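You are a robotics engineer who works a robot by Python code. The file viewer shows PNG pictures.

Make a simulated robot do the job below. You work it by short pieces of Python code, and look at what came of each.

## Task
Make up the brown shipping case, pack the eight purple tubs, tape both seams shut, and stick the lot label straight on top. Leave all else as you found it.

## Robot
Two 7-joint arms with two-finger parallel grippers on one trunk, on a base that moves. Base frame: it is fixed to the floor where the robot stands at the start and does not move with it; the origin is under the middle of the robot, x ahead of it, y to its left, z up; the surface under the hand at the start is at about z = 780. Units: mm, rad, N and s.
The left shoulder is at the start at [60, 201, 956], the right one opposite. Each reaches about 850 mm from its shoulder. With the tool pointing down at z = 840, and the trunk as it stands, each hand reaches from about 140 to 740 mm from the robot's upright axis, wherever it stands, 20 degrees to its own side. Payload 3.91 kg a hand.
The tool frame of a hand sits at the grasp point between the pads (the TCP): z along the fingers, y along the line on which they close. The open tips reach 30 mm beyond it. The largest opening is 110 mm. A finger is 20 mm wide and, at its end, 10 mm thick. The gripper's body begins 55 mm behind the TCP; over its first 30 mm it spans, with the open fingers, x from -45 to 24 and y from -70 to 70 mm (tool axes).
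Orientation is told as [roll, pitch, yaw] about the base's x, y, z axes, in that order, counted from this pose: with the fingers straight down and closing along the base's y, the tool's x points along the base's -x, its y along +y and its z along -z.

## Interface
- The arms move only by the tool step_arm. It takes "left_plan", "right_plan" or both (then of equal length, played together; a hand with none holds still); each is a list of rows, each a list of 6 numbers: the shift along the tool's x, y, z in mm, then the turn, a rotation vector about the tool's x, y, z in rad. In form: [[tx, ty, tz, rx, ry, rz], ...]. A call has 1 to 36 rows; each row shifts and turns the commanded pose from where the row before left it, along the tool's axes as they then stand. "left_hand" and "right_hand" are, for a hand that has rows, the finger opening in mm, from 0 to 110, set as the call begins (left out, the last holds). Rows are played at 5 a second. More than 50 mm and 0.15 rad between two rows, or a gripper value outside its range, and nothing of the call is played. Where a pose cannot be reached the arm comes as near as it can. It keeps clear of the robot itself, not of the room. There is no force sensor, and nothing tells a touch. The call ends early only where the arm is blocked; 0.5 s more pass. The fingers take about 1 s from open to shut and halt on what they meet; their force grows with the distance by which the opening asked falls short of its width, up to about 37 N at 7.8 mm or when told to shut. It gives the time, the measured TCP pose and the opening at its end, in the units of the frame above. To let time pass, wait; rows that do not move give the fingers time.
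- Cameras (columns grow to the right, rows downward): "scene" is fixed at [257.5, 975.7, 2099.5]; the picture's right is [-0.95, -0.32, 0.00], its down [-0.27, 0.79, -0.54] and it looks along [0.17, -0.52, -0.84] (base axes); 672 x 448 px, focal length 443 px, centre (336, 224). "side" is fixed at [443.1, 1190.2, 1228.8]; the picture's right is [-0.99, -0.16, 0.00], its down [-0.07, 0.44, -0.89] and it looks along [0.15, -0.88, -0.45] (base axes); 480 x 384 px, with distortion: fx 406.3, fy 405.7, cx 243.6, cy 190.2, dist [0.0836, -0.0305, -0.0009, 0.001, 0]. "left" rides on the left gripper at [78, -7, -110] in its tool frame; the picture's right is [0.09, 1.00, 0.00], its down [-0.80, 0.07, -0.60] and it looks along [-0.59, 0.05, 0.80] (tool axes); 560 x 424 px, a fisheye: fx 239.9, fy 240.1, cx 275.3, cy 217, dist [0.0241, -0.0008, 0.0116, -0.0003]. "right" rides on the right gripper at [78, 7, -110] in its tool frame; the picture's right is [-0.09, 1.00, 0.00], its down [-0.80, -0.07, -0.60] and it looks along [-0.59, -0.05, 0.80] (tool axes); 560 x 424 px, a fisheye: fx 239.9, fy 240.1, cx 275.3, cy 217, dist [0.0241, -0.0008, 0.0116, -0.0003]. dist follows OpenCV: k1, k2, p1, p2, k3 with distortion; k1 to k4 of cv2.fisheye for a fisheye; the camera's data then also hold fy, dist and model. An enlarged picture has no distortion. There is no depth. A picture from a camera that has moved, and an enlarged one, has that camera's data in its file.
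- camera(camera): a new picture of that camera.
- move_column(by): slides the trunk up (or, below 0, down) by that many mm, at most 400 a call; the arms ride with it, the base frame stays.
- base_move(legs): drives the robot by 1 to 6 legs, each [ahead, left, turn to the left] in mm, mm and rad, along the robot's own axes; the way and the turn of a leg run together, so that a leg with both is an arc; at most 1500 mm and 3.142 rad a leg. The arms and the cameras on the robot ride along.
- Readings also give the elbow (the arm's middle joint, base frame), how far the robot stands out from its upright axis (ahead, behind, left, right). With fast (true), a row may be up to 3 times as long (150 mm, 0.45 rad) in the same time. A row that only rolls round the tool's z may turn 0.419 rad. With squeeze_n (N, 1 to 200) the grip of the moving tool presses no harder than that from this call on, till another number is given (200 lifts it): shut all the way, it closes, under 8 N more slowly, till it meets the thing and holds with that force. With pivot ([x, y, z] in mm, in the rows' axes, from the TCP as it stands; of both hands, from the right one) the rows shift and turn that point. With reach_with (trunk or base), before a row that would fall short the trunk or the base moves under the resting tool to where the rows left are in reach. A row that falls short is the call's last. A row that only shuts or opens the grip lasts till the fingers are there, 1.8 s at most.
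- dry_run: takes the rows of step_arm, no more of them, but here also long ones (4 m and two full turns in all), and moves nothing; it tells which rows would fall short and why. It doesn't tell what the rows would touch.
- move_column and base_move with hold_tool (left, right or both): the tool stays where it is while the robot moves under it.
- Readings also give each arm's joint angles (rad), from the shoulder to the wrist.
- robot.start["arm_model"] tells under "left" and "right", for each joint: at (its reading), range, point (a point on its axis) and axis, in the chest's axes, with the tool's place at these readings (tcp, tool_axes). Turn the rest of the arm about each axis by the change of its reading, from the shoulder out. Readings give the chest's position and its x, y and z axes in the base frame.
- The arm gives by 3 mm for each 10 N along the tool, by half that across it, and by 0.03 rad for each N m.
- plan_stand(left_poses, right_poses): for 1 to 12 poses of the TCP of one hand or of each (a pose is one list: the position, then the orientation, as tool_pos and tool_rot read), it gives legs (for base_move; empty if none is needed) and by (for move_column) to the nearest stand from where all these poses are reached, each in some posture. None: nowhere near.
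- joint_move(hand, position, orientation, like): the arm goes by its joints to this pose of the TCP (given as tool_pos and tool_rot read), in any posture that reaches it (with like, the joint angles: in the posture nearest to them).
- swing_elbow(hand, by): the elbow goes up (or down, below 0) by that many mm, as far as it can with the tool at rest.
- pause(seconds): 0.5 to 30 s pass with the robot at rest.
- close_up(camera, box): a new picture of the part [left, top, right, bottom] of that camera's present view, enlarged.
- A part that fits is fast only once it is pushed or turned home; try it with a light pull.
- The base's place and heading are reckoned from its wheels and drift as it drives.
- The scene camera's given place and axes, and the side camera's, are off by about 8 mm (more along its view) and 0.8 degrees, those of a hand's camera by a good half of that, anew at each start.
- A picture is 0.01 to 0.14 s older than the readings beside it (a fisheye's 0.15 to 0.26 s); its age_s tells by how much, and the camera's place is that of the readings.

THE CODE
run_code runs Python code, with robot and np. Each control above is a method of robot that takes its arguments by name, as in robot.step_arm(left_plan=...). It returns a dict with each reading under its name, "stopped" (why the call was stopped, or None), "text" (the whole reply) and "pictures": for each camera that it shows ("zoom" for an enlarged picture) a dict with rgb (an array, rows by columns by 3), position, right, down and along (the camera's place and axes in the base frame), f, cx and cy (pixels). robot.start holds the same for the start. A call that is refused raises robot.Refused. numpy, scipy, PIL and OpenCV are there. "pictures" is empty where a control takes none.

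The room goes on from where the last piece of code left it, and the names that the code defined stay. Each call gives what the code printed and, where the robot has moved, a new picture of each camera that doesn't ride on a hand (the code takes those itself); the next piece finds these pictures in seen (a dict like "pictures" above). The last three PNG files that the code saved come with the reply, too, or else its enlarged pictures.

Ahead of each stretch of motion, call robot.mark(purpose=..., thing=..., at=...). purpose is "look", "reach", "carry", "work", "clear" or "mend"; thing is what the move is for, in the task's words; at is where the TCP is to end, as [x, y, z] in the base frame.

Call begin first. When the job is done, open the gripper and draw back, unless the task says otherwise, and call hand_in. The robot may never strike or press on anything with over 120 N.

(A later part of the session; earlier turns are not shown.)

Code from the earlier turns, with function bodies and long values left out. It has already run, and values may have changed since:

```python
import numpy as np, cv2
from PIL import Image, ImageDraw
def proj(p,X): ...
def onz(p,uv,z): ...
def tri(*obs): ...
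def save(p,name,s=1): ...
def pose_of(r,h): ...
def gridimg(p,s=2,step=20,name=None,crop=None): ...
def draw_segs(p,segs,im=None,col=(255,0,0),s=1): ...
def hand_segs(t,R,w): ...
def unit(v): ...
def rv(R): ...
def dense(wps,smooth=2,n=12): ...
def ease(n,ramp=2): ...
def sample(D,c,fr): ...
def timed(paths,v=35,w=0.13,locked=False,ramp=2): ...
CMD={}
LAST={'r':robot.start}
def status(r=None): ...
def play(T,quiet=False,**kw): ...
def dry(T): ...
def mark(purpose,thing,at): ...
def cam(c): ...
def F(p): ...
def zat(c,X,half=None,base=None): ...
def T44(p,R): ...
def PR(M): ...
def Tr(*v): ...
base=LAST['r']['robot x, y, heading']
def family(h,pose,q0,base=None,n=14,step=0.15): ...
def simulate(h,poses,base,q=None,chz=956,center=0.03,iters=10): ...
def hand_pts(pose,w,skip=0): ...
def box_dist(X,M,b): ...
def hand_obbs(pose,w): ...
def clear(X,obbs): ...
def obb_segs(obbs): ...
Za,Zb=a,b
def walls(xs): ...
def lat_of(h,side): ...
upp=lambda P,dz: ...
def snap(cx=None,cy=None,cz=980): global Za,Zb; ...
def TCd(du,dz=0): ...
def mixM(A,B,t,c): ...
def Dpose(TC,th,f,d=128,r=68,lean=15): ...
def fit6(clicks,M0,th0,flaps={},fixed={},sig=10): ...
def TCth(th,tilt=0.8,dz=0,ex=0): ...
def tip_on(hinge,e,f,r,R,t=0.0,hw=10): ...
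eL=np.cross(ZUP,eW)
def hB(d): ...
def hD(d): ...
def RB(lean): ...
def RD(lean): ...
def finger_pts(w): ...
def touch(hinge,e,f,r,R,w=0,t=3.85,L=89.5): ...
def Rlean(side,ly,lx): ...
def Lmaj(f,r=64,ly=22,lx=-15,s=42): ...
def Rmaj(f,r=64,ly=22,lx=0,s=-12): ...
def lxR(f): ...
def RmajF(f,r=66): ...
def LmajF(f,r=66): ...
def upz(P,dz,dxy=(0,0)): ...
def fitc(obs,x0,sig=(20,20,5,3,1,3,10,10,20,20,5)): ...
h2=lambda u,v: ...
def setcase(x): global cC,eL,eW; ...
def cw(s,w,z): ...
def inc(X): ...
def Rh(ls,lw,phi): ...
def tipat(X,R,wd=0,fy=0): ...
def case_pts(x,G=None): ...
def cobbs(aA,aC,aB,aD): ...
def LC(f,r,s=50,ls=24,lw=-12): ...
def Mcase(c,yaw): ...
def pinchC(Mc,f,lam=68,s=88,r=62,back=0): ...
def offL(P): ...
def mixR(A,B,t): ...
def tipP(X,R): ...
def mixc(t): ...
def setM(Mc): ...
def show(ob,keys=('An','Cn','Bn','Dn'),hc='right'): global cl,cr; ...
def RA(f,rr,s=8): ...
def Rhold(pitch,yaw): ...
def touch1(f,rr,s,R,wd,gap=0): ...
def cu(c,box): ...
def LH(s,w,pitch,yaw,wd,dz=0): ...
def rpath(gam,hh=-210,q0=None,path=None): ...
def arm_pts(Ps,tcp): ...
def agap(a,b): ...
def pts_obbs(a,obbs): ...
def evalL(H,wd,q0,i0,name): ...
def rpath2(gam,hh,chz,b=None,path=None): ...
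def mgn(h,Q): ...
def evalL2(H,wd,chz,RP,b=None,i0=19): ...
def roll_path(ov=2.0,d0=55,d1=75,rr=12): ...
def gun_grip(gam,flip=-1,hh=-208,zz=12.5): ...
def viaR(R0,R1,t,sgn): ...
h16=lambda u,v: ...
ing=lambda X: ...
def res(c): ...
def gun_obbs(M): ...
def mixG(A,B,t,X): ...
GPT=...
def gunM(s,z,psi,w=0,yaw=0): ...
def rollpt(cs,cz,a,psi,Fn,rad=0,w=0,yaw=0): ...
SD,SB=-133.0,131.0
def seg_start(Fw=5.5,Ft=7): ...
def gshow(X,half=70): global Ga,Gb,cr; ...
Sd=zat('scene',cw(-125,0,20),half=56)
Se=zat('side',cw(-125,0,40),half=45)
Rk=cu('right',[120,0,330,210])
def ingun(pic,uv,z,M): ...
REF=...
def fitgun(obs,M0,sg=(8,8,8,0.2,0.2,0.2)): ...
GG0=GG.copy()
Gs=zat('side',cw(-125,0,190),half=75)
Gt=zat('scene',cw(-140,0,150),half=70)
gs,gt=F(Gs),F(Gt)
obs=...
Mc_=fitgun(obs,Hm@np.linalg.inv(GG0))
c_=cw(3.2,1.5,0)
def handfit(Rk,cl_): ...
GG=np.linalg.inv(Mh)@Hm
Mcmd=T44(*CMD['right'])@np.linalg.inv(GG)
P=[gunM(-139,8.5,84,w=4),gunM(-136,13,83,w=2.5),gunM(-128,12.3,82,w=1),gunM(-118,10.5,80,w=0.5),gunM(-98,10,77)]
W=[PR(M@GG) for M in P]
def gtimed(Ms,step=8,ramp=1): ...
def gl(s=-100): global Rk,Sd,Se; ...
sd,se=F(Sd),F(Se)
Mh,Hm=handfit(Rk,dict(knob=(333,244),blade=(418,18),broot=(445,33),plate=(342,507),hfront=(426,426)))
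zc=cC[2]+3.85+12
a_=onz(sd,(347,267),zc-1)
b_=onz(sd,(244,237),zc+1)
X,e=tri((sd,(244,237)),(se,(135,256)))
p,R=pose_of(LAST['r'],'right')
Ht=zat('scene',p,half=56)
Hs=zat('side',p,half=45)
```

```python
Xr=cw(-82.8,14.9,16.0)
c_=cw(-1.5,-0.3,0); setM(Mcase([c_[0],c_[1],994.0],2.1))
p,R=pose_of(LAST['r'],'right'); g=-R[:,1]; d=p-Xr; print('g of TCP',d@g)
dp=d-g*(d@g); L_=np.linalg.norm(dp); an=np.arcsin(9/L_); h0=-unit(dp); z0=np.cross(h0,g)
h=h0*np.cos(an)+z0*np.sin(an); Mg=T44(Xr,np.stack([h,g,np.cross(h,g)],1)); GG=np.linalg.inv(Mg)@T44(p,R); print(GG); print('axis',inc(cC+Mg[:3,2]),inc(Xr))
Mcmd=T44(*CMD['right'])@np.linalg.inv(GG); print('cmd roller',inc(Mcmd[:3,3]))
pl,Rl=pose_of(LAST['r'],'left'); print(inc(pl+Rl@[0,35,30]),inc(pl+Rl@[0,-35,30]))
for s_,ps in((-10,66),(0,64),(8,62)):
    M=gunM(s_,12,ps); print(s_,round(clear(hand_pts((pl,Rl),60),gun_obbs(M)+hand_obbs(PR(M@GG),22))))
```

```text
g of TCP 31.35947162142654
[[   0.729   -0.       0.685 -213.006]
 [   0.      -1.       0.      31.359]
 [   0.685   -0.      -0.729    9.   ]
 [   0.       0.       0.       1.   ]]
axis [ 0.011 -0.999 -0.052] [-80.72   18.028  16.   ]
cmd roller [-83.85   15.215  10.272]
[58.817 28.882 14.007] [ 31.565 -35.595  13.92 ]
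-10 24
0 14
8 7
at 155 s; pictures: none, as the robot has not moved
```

```python
Mcmd=T44(*CMD['right'])@np.linalg.inv(GG)
P=[Tr(0,0,4.2)@mixG(Mcmd,gunM(-83,11,80),0.3,Mcmd[:3,3]),gunM(-82,10.8,80,w=-1.5)]+[rollpt(s_,0,90,ps,10,w=-1.5) for s_,ps in((-76,78),(-50,73),(-25,68),(-4,64))]
mark('work','tape the bottom seam',(P[-1]@GG)[:3,3])
r=play({'right':gtimed(P,10)})
gl(-20)
```

```text
left pos [ 420.1  489.  1020.1] err [ 0.5 -2.1  3.2] rot err [-0.011 -0.006  0.   ] w 59.7 q [ 0.51  1.08  0.88  1.87 -0.6  -0.02 -0.77] elbow [ 222.  913. 1238.]
right pos [ 424.7  482.8 1214. ] err [0.1 4.1 2.3] rot err [-0.021 -0.004  0.001] w 21.7 q [-0.58  0.51  0.2   1.69 -1.36  1.15  1.08] elbow [  96.  309. 1447.]
t 157.8 base [-98.5, 525.2, -0.007] chest [-100.5, 525.3, 1136.6]
at 158 s; pictures: scene, side, z0.png, z1.png, z2.png
```

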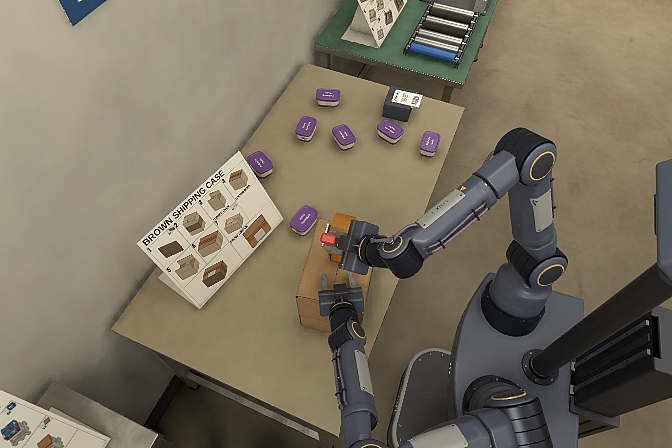

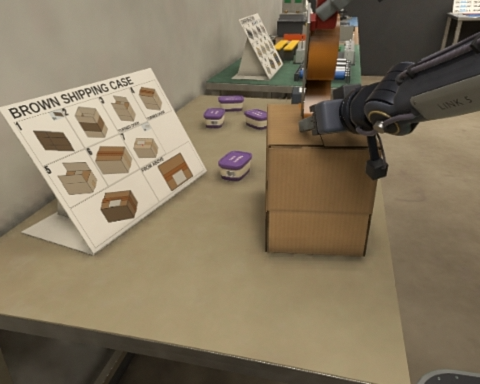

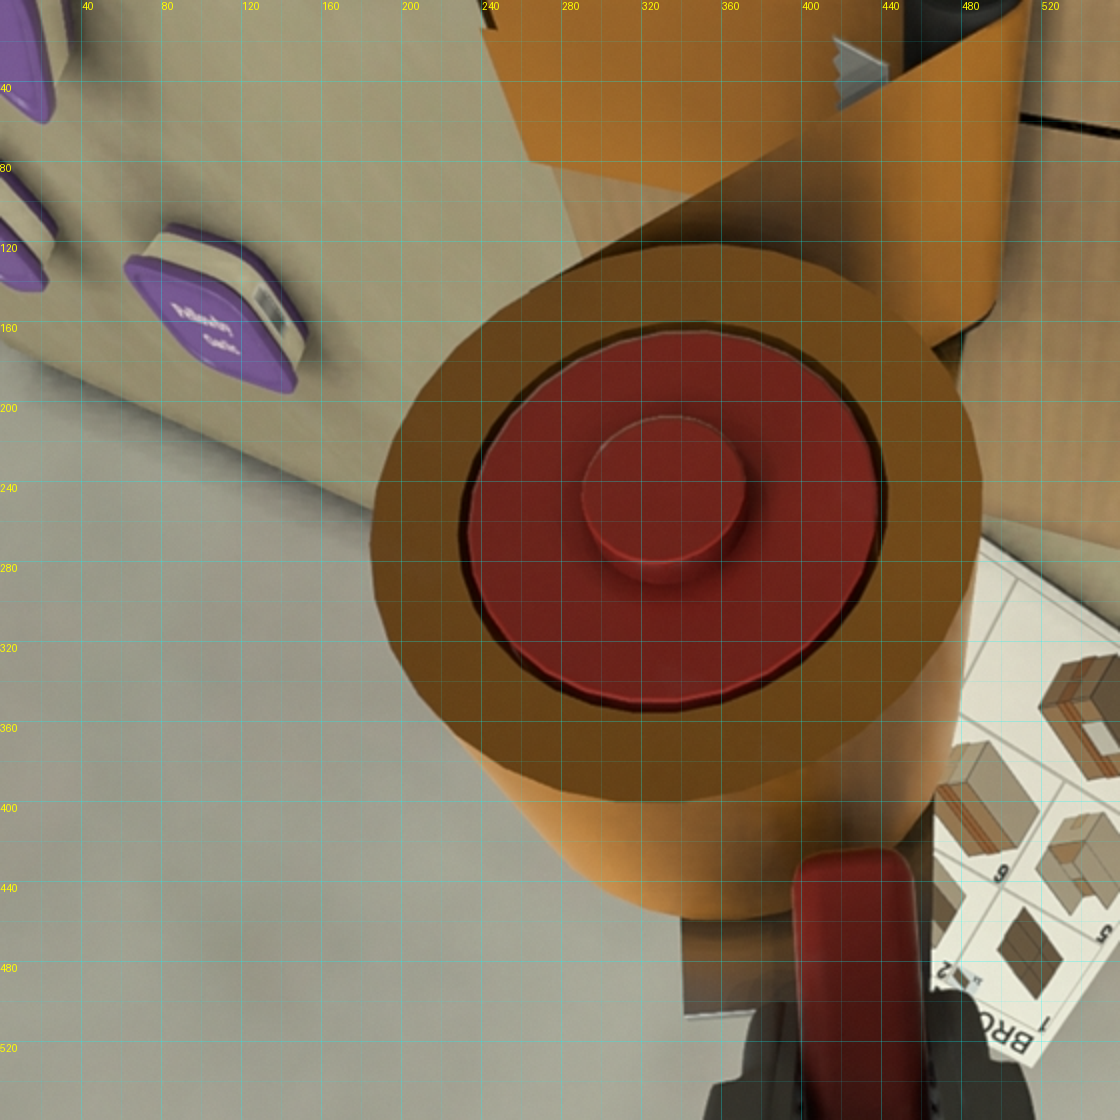

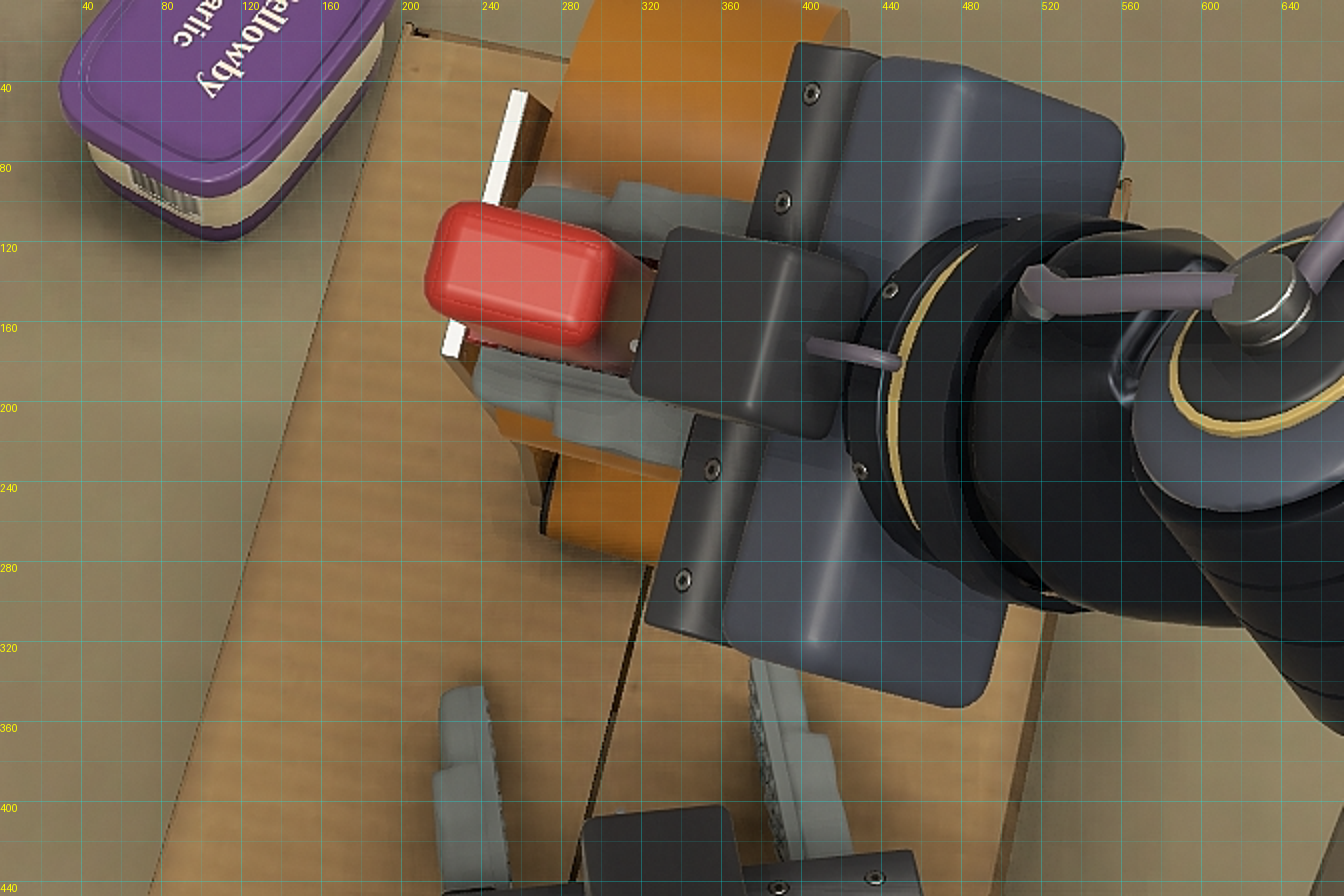

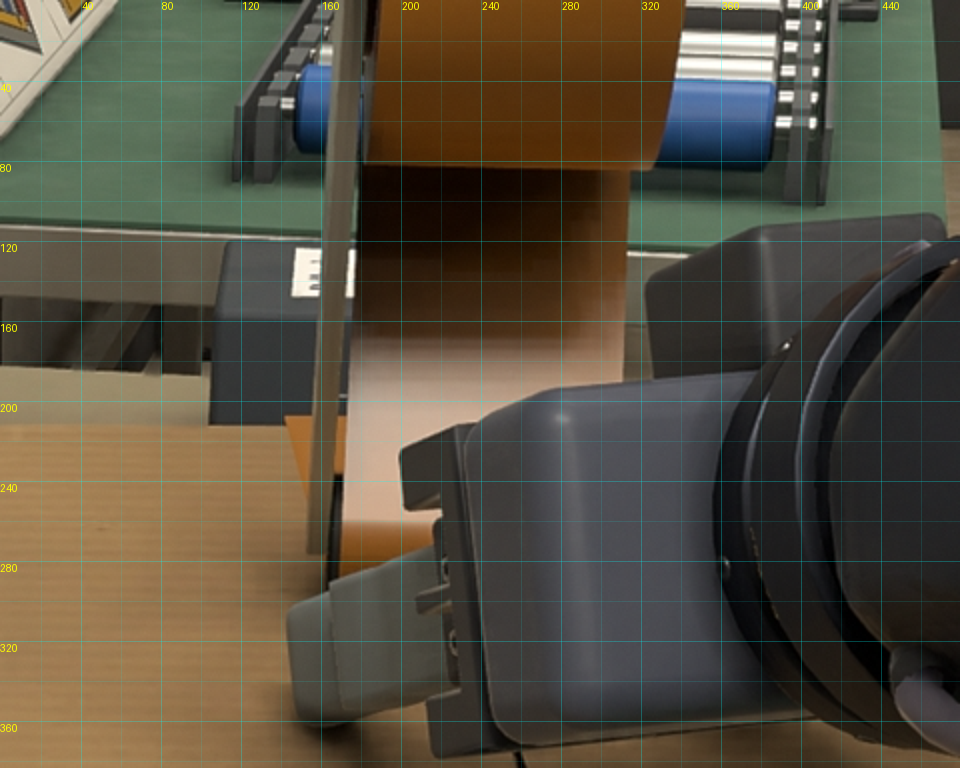

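```python
r=LAST['r']; ql,qr=r['left_joint angles'],r['right_joint angles']; CH_=1137
H1=CMD['left']; H2=LH(50,-62,4,52,16,dz=-2.3); H2=(H2[0]+[-0.7,3,0],H2[1])
wl=[upz(H1,9),(0.5*(H1[0]+H2[0])+[0,0,14],mixR(H1[1],H2[1],0.5)),upz(H2,10),H2]
TLh=timed({'l':dense([H1]+wl,1)},16,0.11)['l']
oL=simulate('left',TLh,base,ql,CH_,center=0.005); oR=simulate('right',[CMD['right']],base,qr,CH_,center=0.005); ob=cobbs(-90,-90,90,90)
body=(ob['body'][0],(-92,92,-132,132,-217,3.85))
for k,(a,x) in enumerate(zip(TLh,oL)):
    X=hand_pts(a,max(16,60-20*k)); print(k,x[0].round(2),x[3][3].round(),round(x[1],1),'case',round(box_dist(X,*body),1),round(box_dist(hand_pts(a,16,4),*body)),'gap',round(agap(arm_pts(x[3],a[0]),arm_pts(oR[0][3],CMD['right'][0]))))
def seg_end(Ft=9,Fw=3.5,d1=75):
    P=[rollpt(s_,0,90,ps,Ft,w=-1.5) for s_,ps in((20,61),(50,57),(80,53),(105,49))]
    for a,ps in((90,46),(67,45),(45,43),(22,41),(0,40)): P.append(rollpt(SB-6,-6,a,ps,Fw+(Ft-2-Fw)*a/90,6,w=-1.5,yaw=-1.5*(90-a)/90))
    P+=[rollpt(SB,z,0,39,Fw,w=-1.5,yaw=-1.5) for z in(-30,-55,-d1)]
    return P
SB=131.5; PE=seg_end(); D=dense([CMD['right']]+[PR(M@GG) for M in PE],0,2); o2=simulate('right',D,base,qr,CH_,center=0.005)
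print('right',max(x[1] for x in o2),mgn('right',[x[0] for x in o2]),o2[-1][0].round(2))
OB={i:gun_obbs(T44(*D[i])@np.linalg.inv(GG))+hand_obbs(D[i],22) for i in range(0,len(D),2)}
print('hand',round(min(clear(hand_pts(H2,16)[::2],OB[i]) for i in OB)))
for q,ep,er,Ps in family('left',H2,oL[-1][0],base=(base[0],base[1],base[2],CH_),n=20,step=0.22)[::2]:
    if ep<2 and Ps[3][1]>750:
        a=arm_pts(Ps,H2[0]); print(q.round(2),Ps[3].round(),'arm',round(min(agap(a,arm_pts(o2[i][3],D[i][0])) for i in OB)),round(min(pts_obbs(a,OB[i]) for i in OB)))
```

```text
0 [ 0.51  1.07  0.88  1.87 -0.6   0.   -0.76] [ 221.  916. 1239.] 0.0 case 2.2 25 gap 122
1 [ 0.49  1.04  0.83  1.92 -0.58 -0.12 -0.74] [ 218.  911. 1252.] 0.0 case 5.9 26 gap 122
2 [ 0.44  1.    0.74  2.02 -0.53 -0.34 -0.74] [ 219.  900. 1268.] 0.0 case 8.4 24 gap 125
3 [ 0.39  1.    0.68  2.1  -0.47 -0.56 -0.77] [ 224.  888. 1273.] 0.0 case 9.3 20 gap 131
4 [ 0.35  1.03  0.64  2.17 -0.41 -0.77 -0.82] [ 233.  878. 1266.] 0.0 case 9.6 15 gap 138
5 [ 0.32  1.09  0.62  2.22 -0.37 -0.98 -0.87] [ 246.  867. 1250.] 0.0 case 9.1 10 gap 148
6 [ 0.3   1.18  0.6   2.26 -0.36 -1.19 -0.92] [ 260.  854. 1226.] 0.0 case 6.9 9 gap 160
7 [ 0.28  1.25  0.59  2.27 -0.37 -1.3  -0.95] [ 268.  845. 1208.] 0.0 case 2.7 15 gap 169
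8 [ 0.29  1.26  0.58  2.26 -0.39 -1.31 -0.94] [ 270.  844. 1204.] 0.0 case -2.3 14 gap 174
right 3.472402794049406e-13 0.4303350069025471 [-0.99  1.36 -0.01  0.94 -1.31  1.51  0.98]
hand 30
[ 0.05  1.15  0.35  2.27 -0.34 -1.41 -0.69] [ 270.  786. 1262.] arm -105 -62
[ 0.28  1.26  0.58  2.27 -0.39 -1.31 -0.95] [ 271.  844. 1203.] arm -88 -62
[ 0.49  1.42  0.77  2.27 -0.41 -1.2  -1.22] [ 258.  889. 1130.] arm -29 -37
[ 0.66  1.62  0.94  2.27 -0.39 -1.09 -1.51] [ 229.  913. 1050.] arm 40 14
[ 0.81  1.84  1.06  2.27 -0.34 -0.99 -1.81] [189. 914. 972.] arm 97 51
[ 0.92  2.06  1.16  2.27 -0.26 -0.91 -2.12] [144. 894. 907.] arm 126 77
at 158 s; pictures: none, as the robot has not moved
```

```python
mark('work','steady the case beside the bottom seam',H2[0])
r=play({'left':TLh},left_hand=16)
e0=r['left_elbow'][2]
r=robot.swing_elbow(hand='left',by=float(round(960-e0))); LAST['r']=r; print(r['text'][:300]); status()
snap(); save(Za,'z0.png'); save(Zb,'z1.png'); save(cam('scene'),'z2.png',2)
```

```text
left pos [ 349.1  482.9 1010. ] err [ 0.5 -3.2  2.4] rot err [-0.009 -0.011 -0.001] w 15.6 q [ 0.28  1.26  0.58  2.26 -0.4  -1.32 -0.94] elbow [ 272.  842. 1204.]
right pos [ 424.5  483.1 1214. ] err [-0.1  4.4  2.3] rot err [-0.021 -0.004  0.002] w 21.7 q [-0.58  0.51  0.2   1.69 -1.37  1.15  1.09] elbow [  96.  309. 1447.]
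t 159.9 base [-98.4, 525.2, -0.007] chest [-100.5, 525.2, 1136.3]
time_s: 161.5
left_tool_pos: [348.7, 482.6, 1009.9]
left_tool_rot: [-0.002, -1.517, -0.628]
left_width: 15.6
left_joint angles: [0.806, 1.859, 1.079, 2.262, -0.349, -0.979, -1.827]
left_elbow: [185.3, 911.5, 965.1]
right_tool_pos: [424.7, 483.3, 1214.1]
right_tool_rot: [-0.644, -0.707, 0.492]
right_
left pos [ 348.7  482.6 1009.9] err [ 0.1 -3.5  2.3] rot err [-0.01  -0.013 -0.003] w 15.6 q [ 0.81  1.86  1.08  2.26 -0.35 -0.98 -1.83] elbow [185. 912. 965.]
right pos [ 424.7  483.3 1214.1] err [0.1 4.6 2.4] rot err [-0.02  -0.002  0.002] w 21.7 q [-0.58  0.51  0.2   1.68 -1.36  1.15  1.08] elbow [  96.  304. 1445.]
t 161.5 base [-98.4, 525.1, -0.007] chest [-100.9, 525.8, 1135.2]
at 162 s; pictures: scene, side, z0.png, z1.png, z2.png
```

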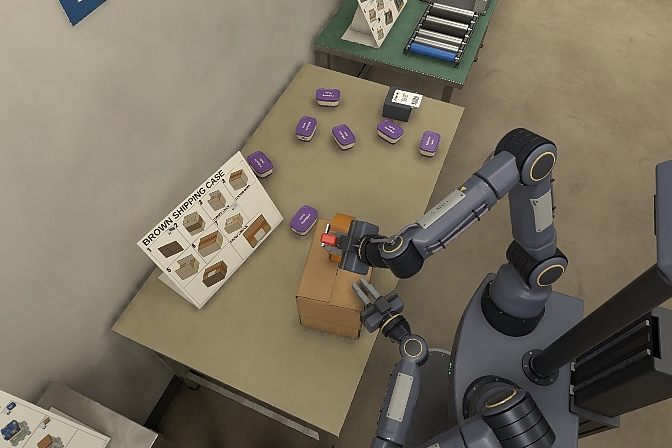

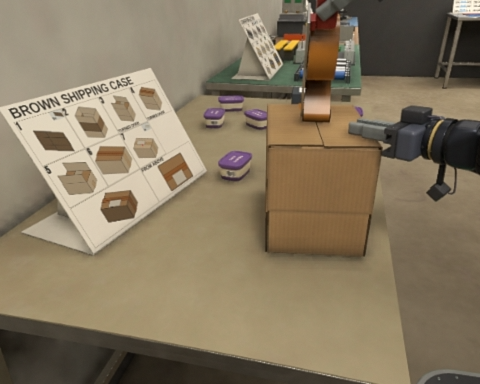

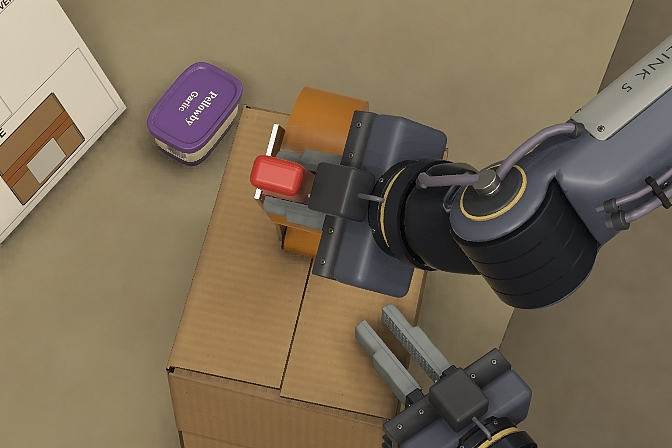

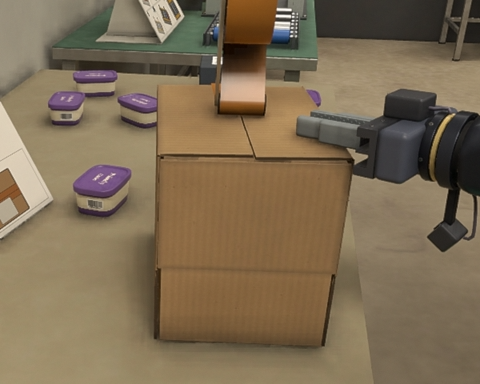

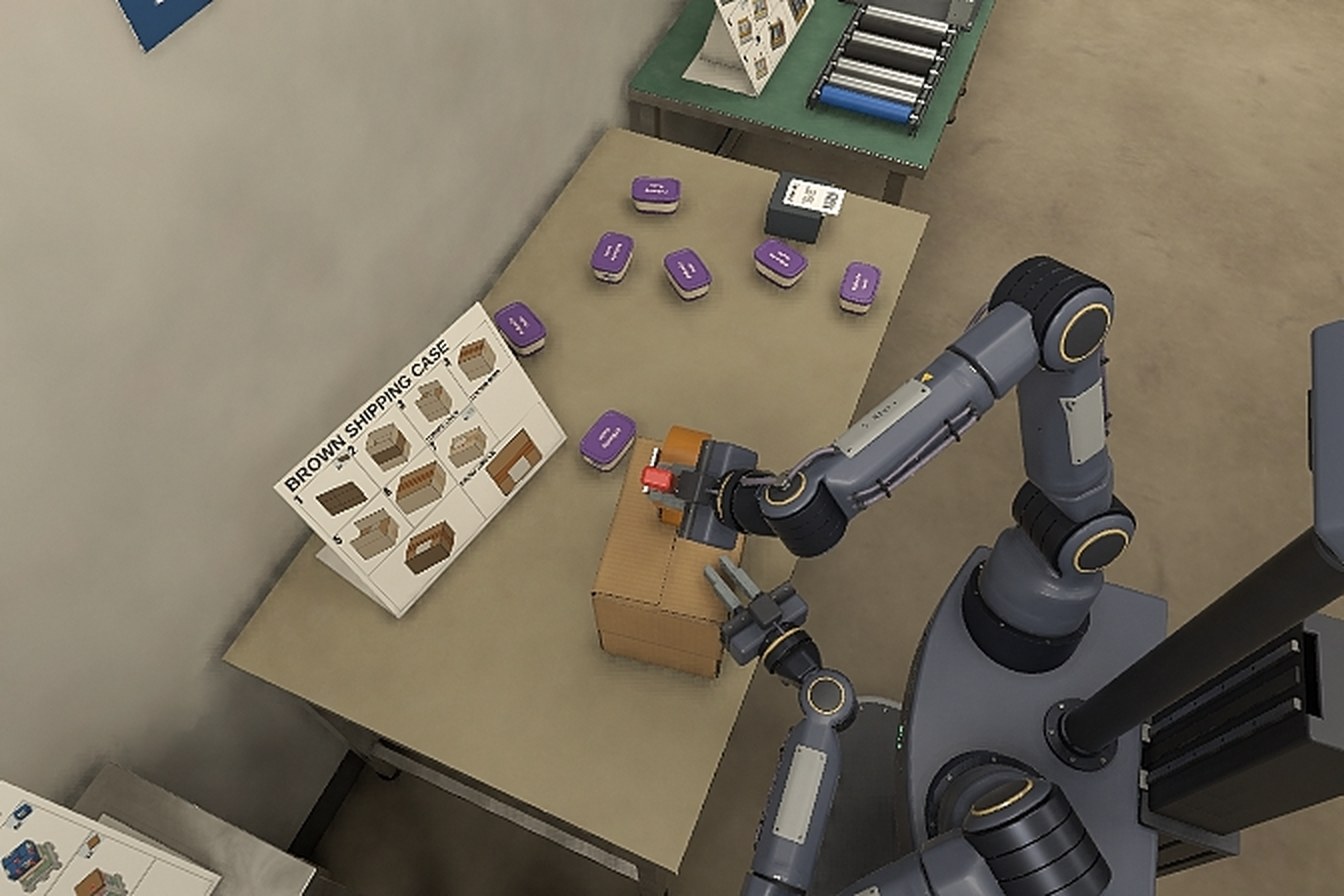

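```python
S2=zat('scene',cw(125,0,0),half=56); gridimg(S2,2,20,'z0.png'); S3=zat('side',cw(130,0,-20),half=70); gridimg(S3,2,20,'z1.png')
_=dry({'right':gtimed(PE,10)})
```

```text
24 rows; every row is in reach
at 162 s; pictures: scene, side, z0.png, z1.png
```

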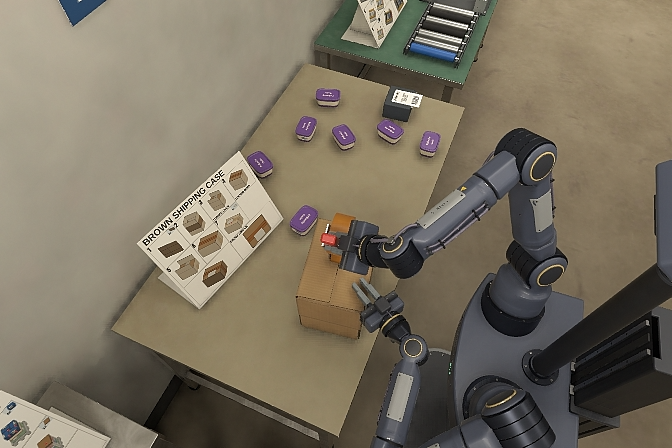

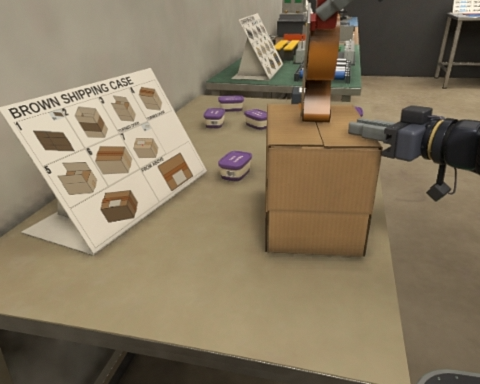

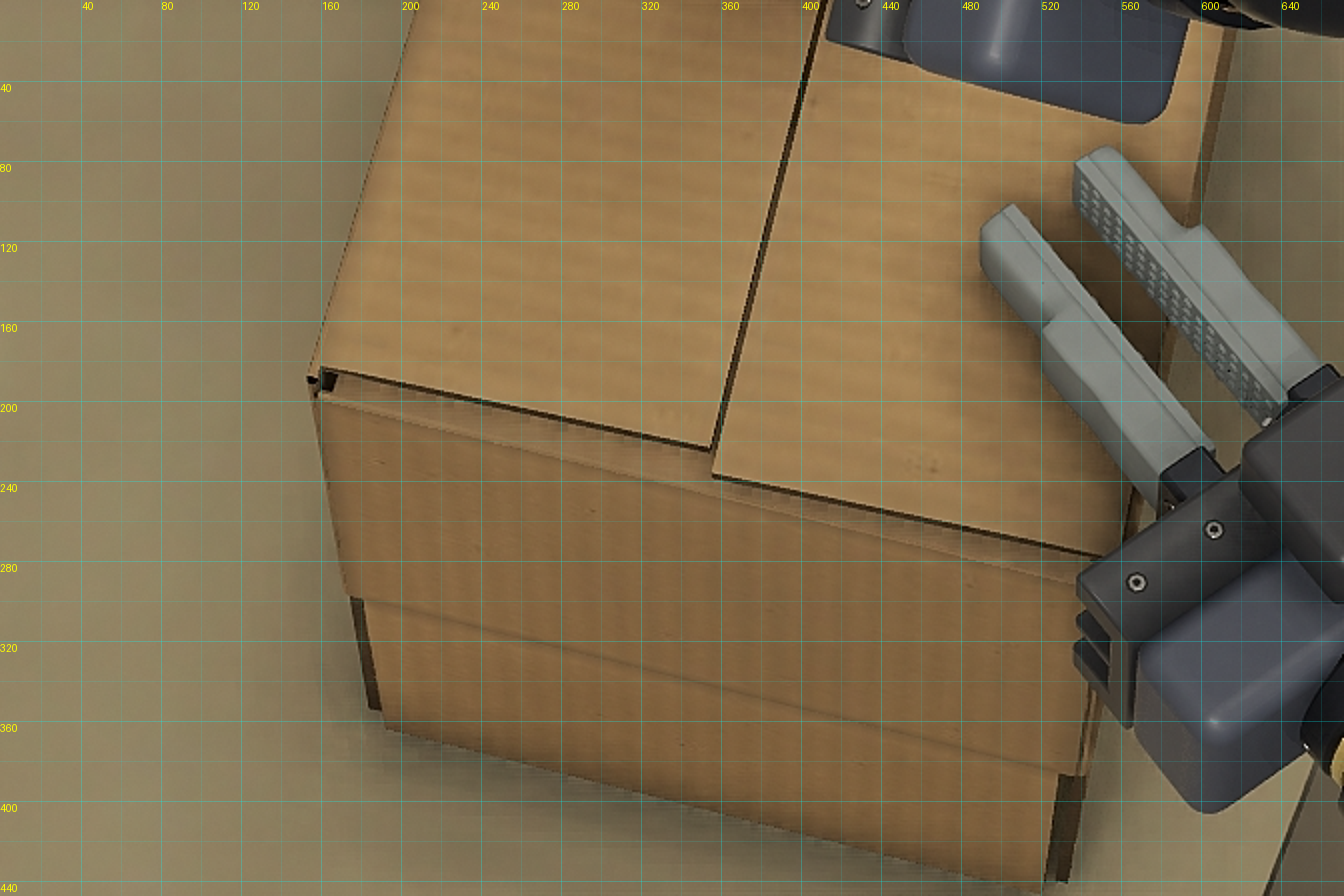

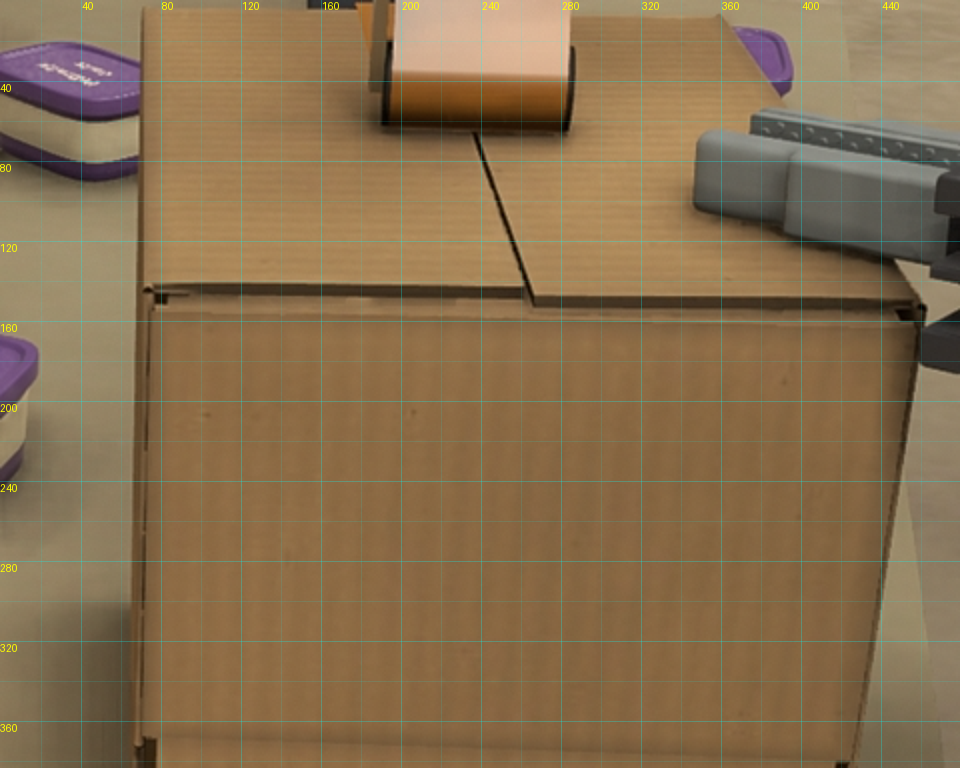

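```python
s2,s3=F(S2),F(S3)
for k,o in {'far tip':[(s2,(355,224)),(s3,(262,143.5))],'near tip':[(s2,(356.5,236.5)),(s3,(267,148))],'A hinge':[(s2,(156,190)),(s3,(74,146))],'wall top A':[(s2,(159,199)),(s3,(77,156))],'wall low A':[(s2,(175,299)),(s3,(71,369))],'wall low C':[(s2,(531,387)),(s3,(419,381))]}.items():
    X,e=tri(*o); print(k,inc(X).round(1),e)
print([inc(onz(s2,uv,cC[2]+3.85)).round(1) for uv in((411,0),(380,122))], inc(onz(s3,(237,66),cC[2]+3.85)).round(1))
print('roller ends',inc(onz(s3,(193,42),cC[2]+15.85)).round(1),inc(onz(s3,(286,44),cC[2]+15.85)).round(1),'read',inc((T44(*pose_of(LAST['r'],'right'))@np.linalg.inv(GG))[:3,3]).round(1))
```

```text
far tip [123.7  -8.    2.6] [0.3, 0.3]
near tip [129.1 -10.2   2.4] [0.4, 0.4]
A hinge [133.4  82.2   1.6] [0.1, 0.1]
wall top A [135.4  80.5  -2.8] [0.2, 0.2]
wall low A [ 136.6   80.7 -120.5] [0.5, 0.5]
wall low C [ 129.5  -96.8 -120.7] [0.4, 0.4]
[array([ 9.7, -0.7,  3.8]), array([73.6, -4.8,  3.8])] [ 3.4 -0.1  3.9]
roller ends [-0.1 24.9 15.9] [ -1.2 -26.3  15.9] read [-3.5 -0.7 16.3]
at 162 s; pictures: none, as the robot has not moved
```

```python
c_=cw(0.8,0,0); setM(Mcase([c_[0],c_[1],994.0],6.0)); ZT=3.1; SB=132.5
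print('cmd roller',inc((T44(*CMD['right'])@np.linalg.inv(GG))[:3,3]))
def seg_end(Ft=9,Fw=3.5,d1=75,w=-0.5,ds=-2.0):
    P=[rollpt(s_,0,90,ps,Ft,w=w) for s_,ps in((20,61),(50,57),(80,53),(105,49))]
    for a,ps in((90,46),(67,45),(45,43),(22,41),(0,40)): P.append(rollpt(SB-6+ds,-6,a,ps,Fw+(Ft-2-Fw)*a/90,6,w=w,yaw=-1.5*(90-a)/90))
    P+=[rollpt(SB+ds,z,0,39,Fw,w=w,yaw=-1.5) for z in(-30,-55,-d1)]
    return P
PE=seg_end(ds=-1.5); print([inc(M[:3,3]).round(1).tolist() for M in PE])
mark('work','tape the bottom seam',(PE[-1]@GG)[:3,3])
r=play({'right':gtimed(PE,9)})
def gl2(X,hs=60):
    global Rk,Sd,Se
    Rk=cu('right',[120,0,380,210]); gridimg(Rk,2,20,'z0.png'); Sd=zat('scene',X,half=64); gridimg(Sd,2,20,'z1.png'); Se=zat('side',X,half=hs); gridimg(Se,2,20,'z2.png')
    print('read roller',inc((T44(*pose_of(LAST['r'],'right'))@np.linalg.inv(GG))[:3,3]).round(1))
gl2(cw(130,0,-30),80)
```

```text
cmd roller [-4.687 -1.823 12.481]
[[20.0, -0.5, 11.7], [50.0, -0.5, 11.1], [80.0, -0.5, 10.4], [105.0, -0.5, 9.7], [125.0, -0.5, 10.5], [131.3, -0.5, 12.0], [136.8, -0.5, 8.9], [139.6, -0.5, 3.0], [139.6, -0.5, -2.9], [139.7, -0.5, -26.9], [139.7, -0.5, -51.9], [139.7, -0.5, -71.9]]
left pos [ 348.4  485.2 1010. ] err [-0.2 -0.9  2.4] rot err [-0.01  -0.011 -0.003] w 15.6 q [ 0.81  1.86  1.08  2.26 -0.35 -0.98 -1.83] elbow [184. 912. 967.]
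right pos [ 400.5  704.  1078. ] err [-1.2  1.8 -2.5] rot err [0.011 0.005 0.001] w 21.7 q [-0.95  1.29  0.13  1.1  -1.44  1.52  1.06] elbow [ 147.  539. 1315.]
t 167.9 base [-98.5, 525.2, -0.007] chest [-99.9, 526.4, 1137.5]
read roller [143.4  -2.  -76.1]
at 168 s; pictures: scene, side, z0.png, z1.png, z2.png
```

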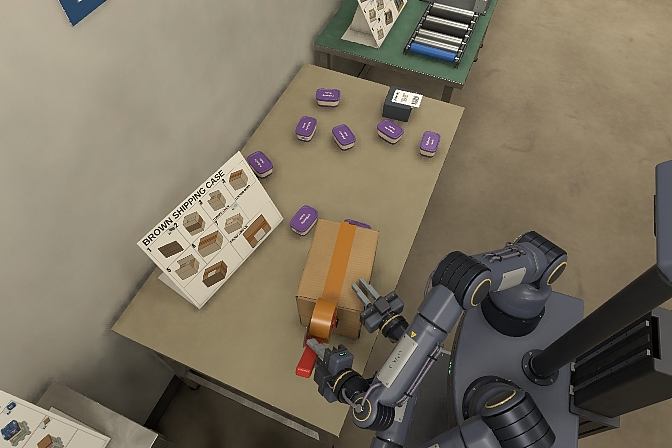

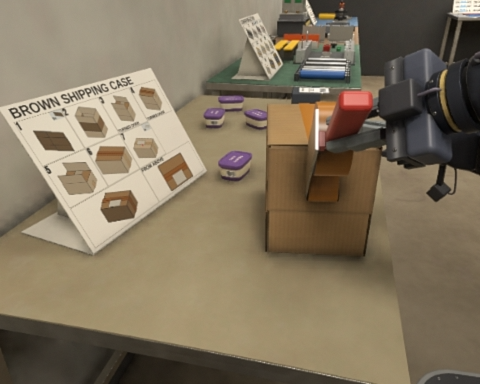

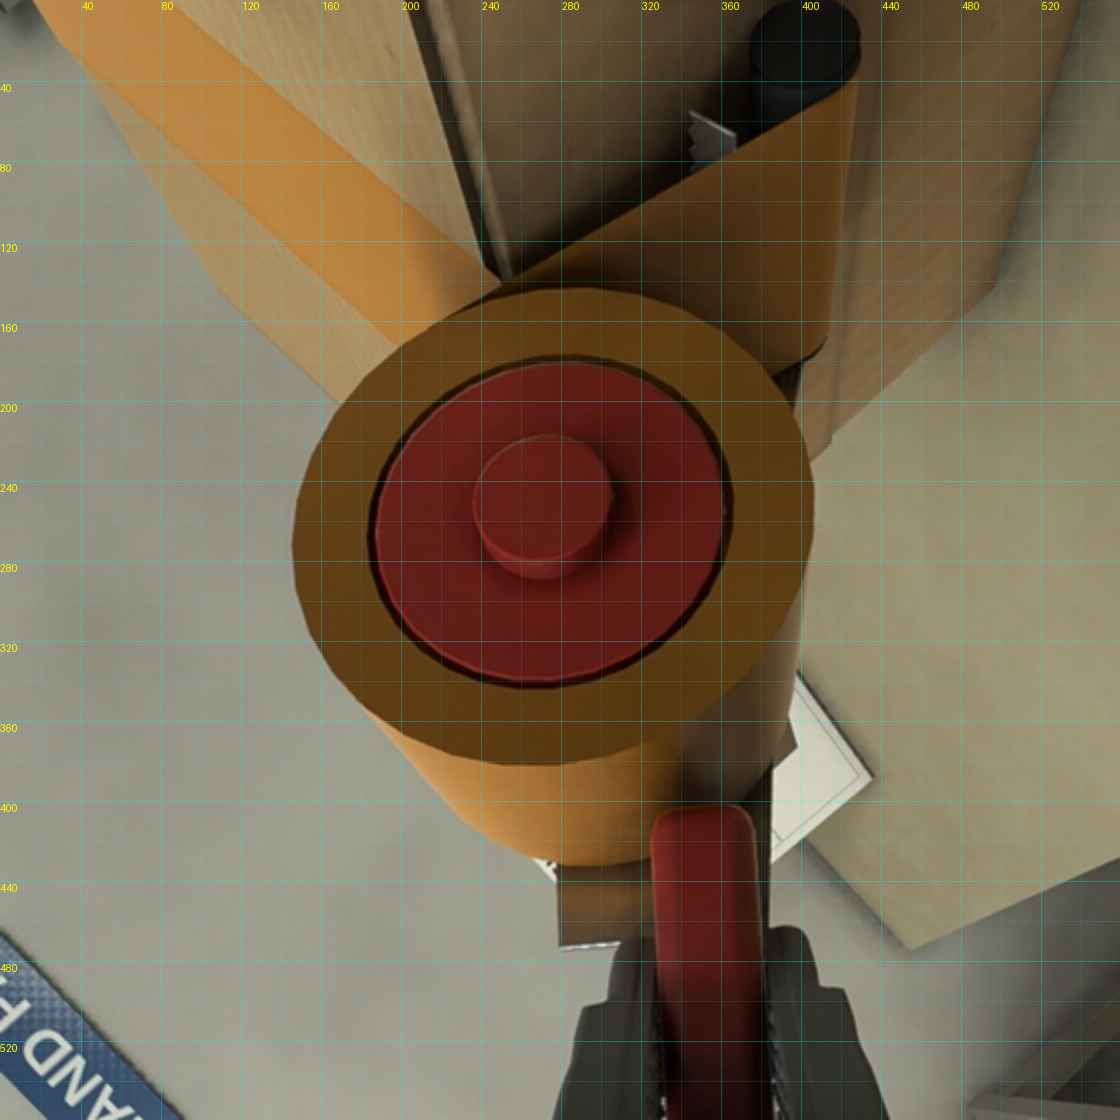

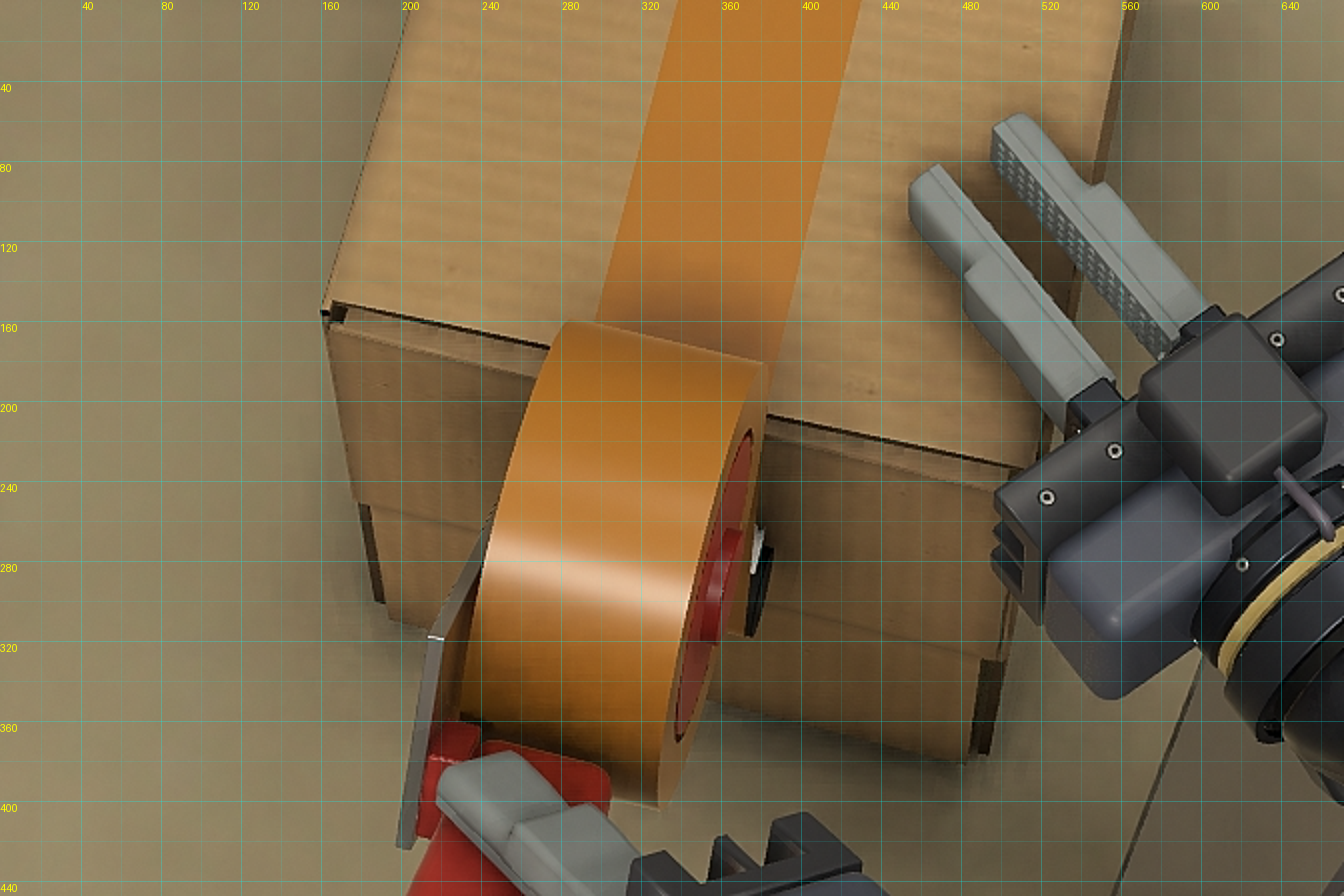

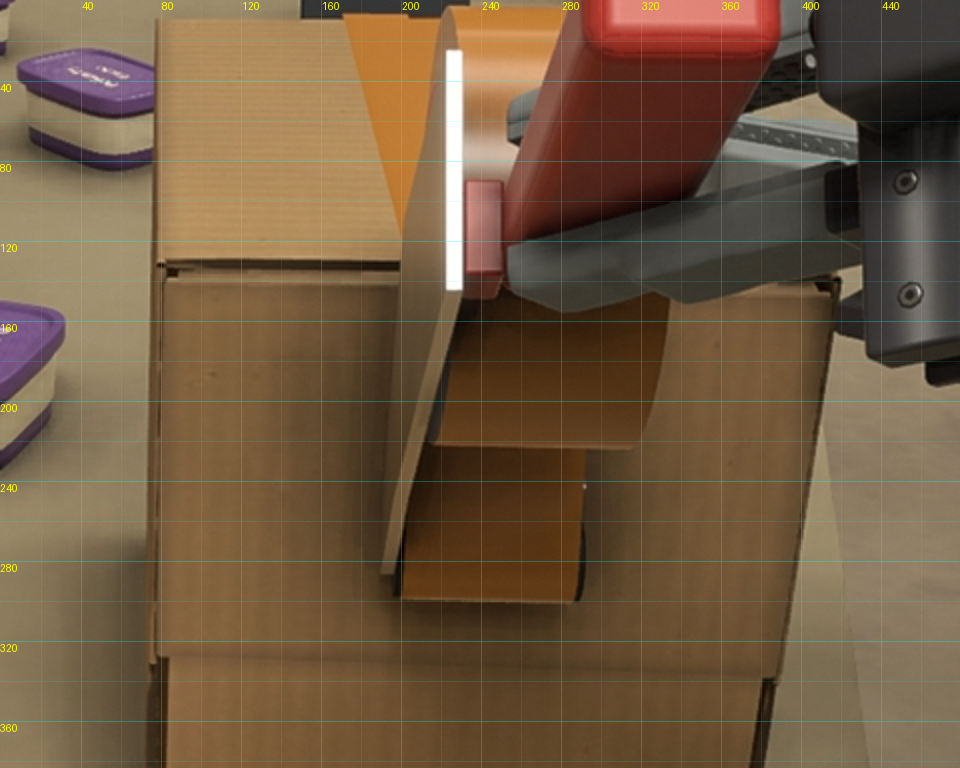

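```python
cl=cam('left'); save(cl,'z0.png',2)
Rz_=cu('right',[225,0,335,70]); a=np.asarray(Rz_['rgb']).astype(float); Image.fromarray(np.clip(255*(a/255)**0.55,0,255).astype(np.uint8)).resize((1120,1120)).save('z1.png')
u,v=proj(F(cl),cw(135,0,-45)); print(u,v)
Lz=cu('left',[max(0,u-50),max(0,v-50),min(560,u+50),max(0,v-50)+100]); a=np.asarray(Lz['rgb']).astype(float); Image.fromarray(np.clip(255*(a/255)**0.7,0,255).astype(np.uint8)).resize((1120,1120)).save('z2.png')
```

```text
451.30417372369317 125.20864531964345
at 168 s; pictures: z0.png, z1.png, z2.png
```

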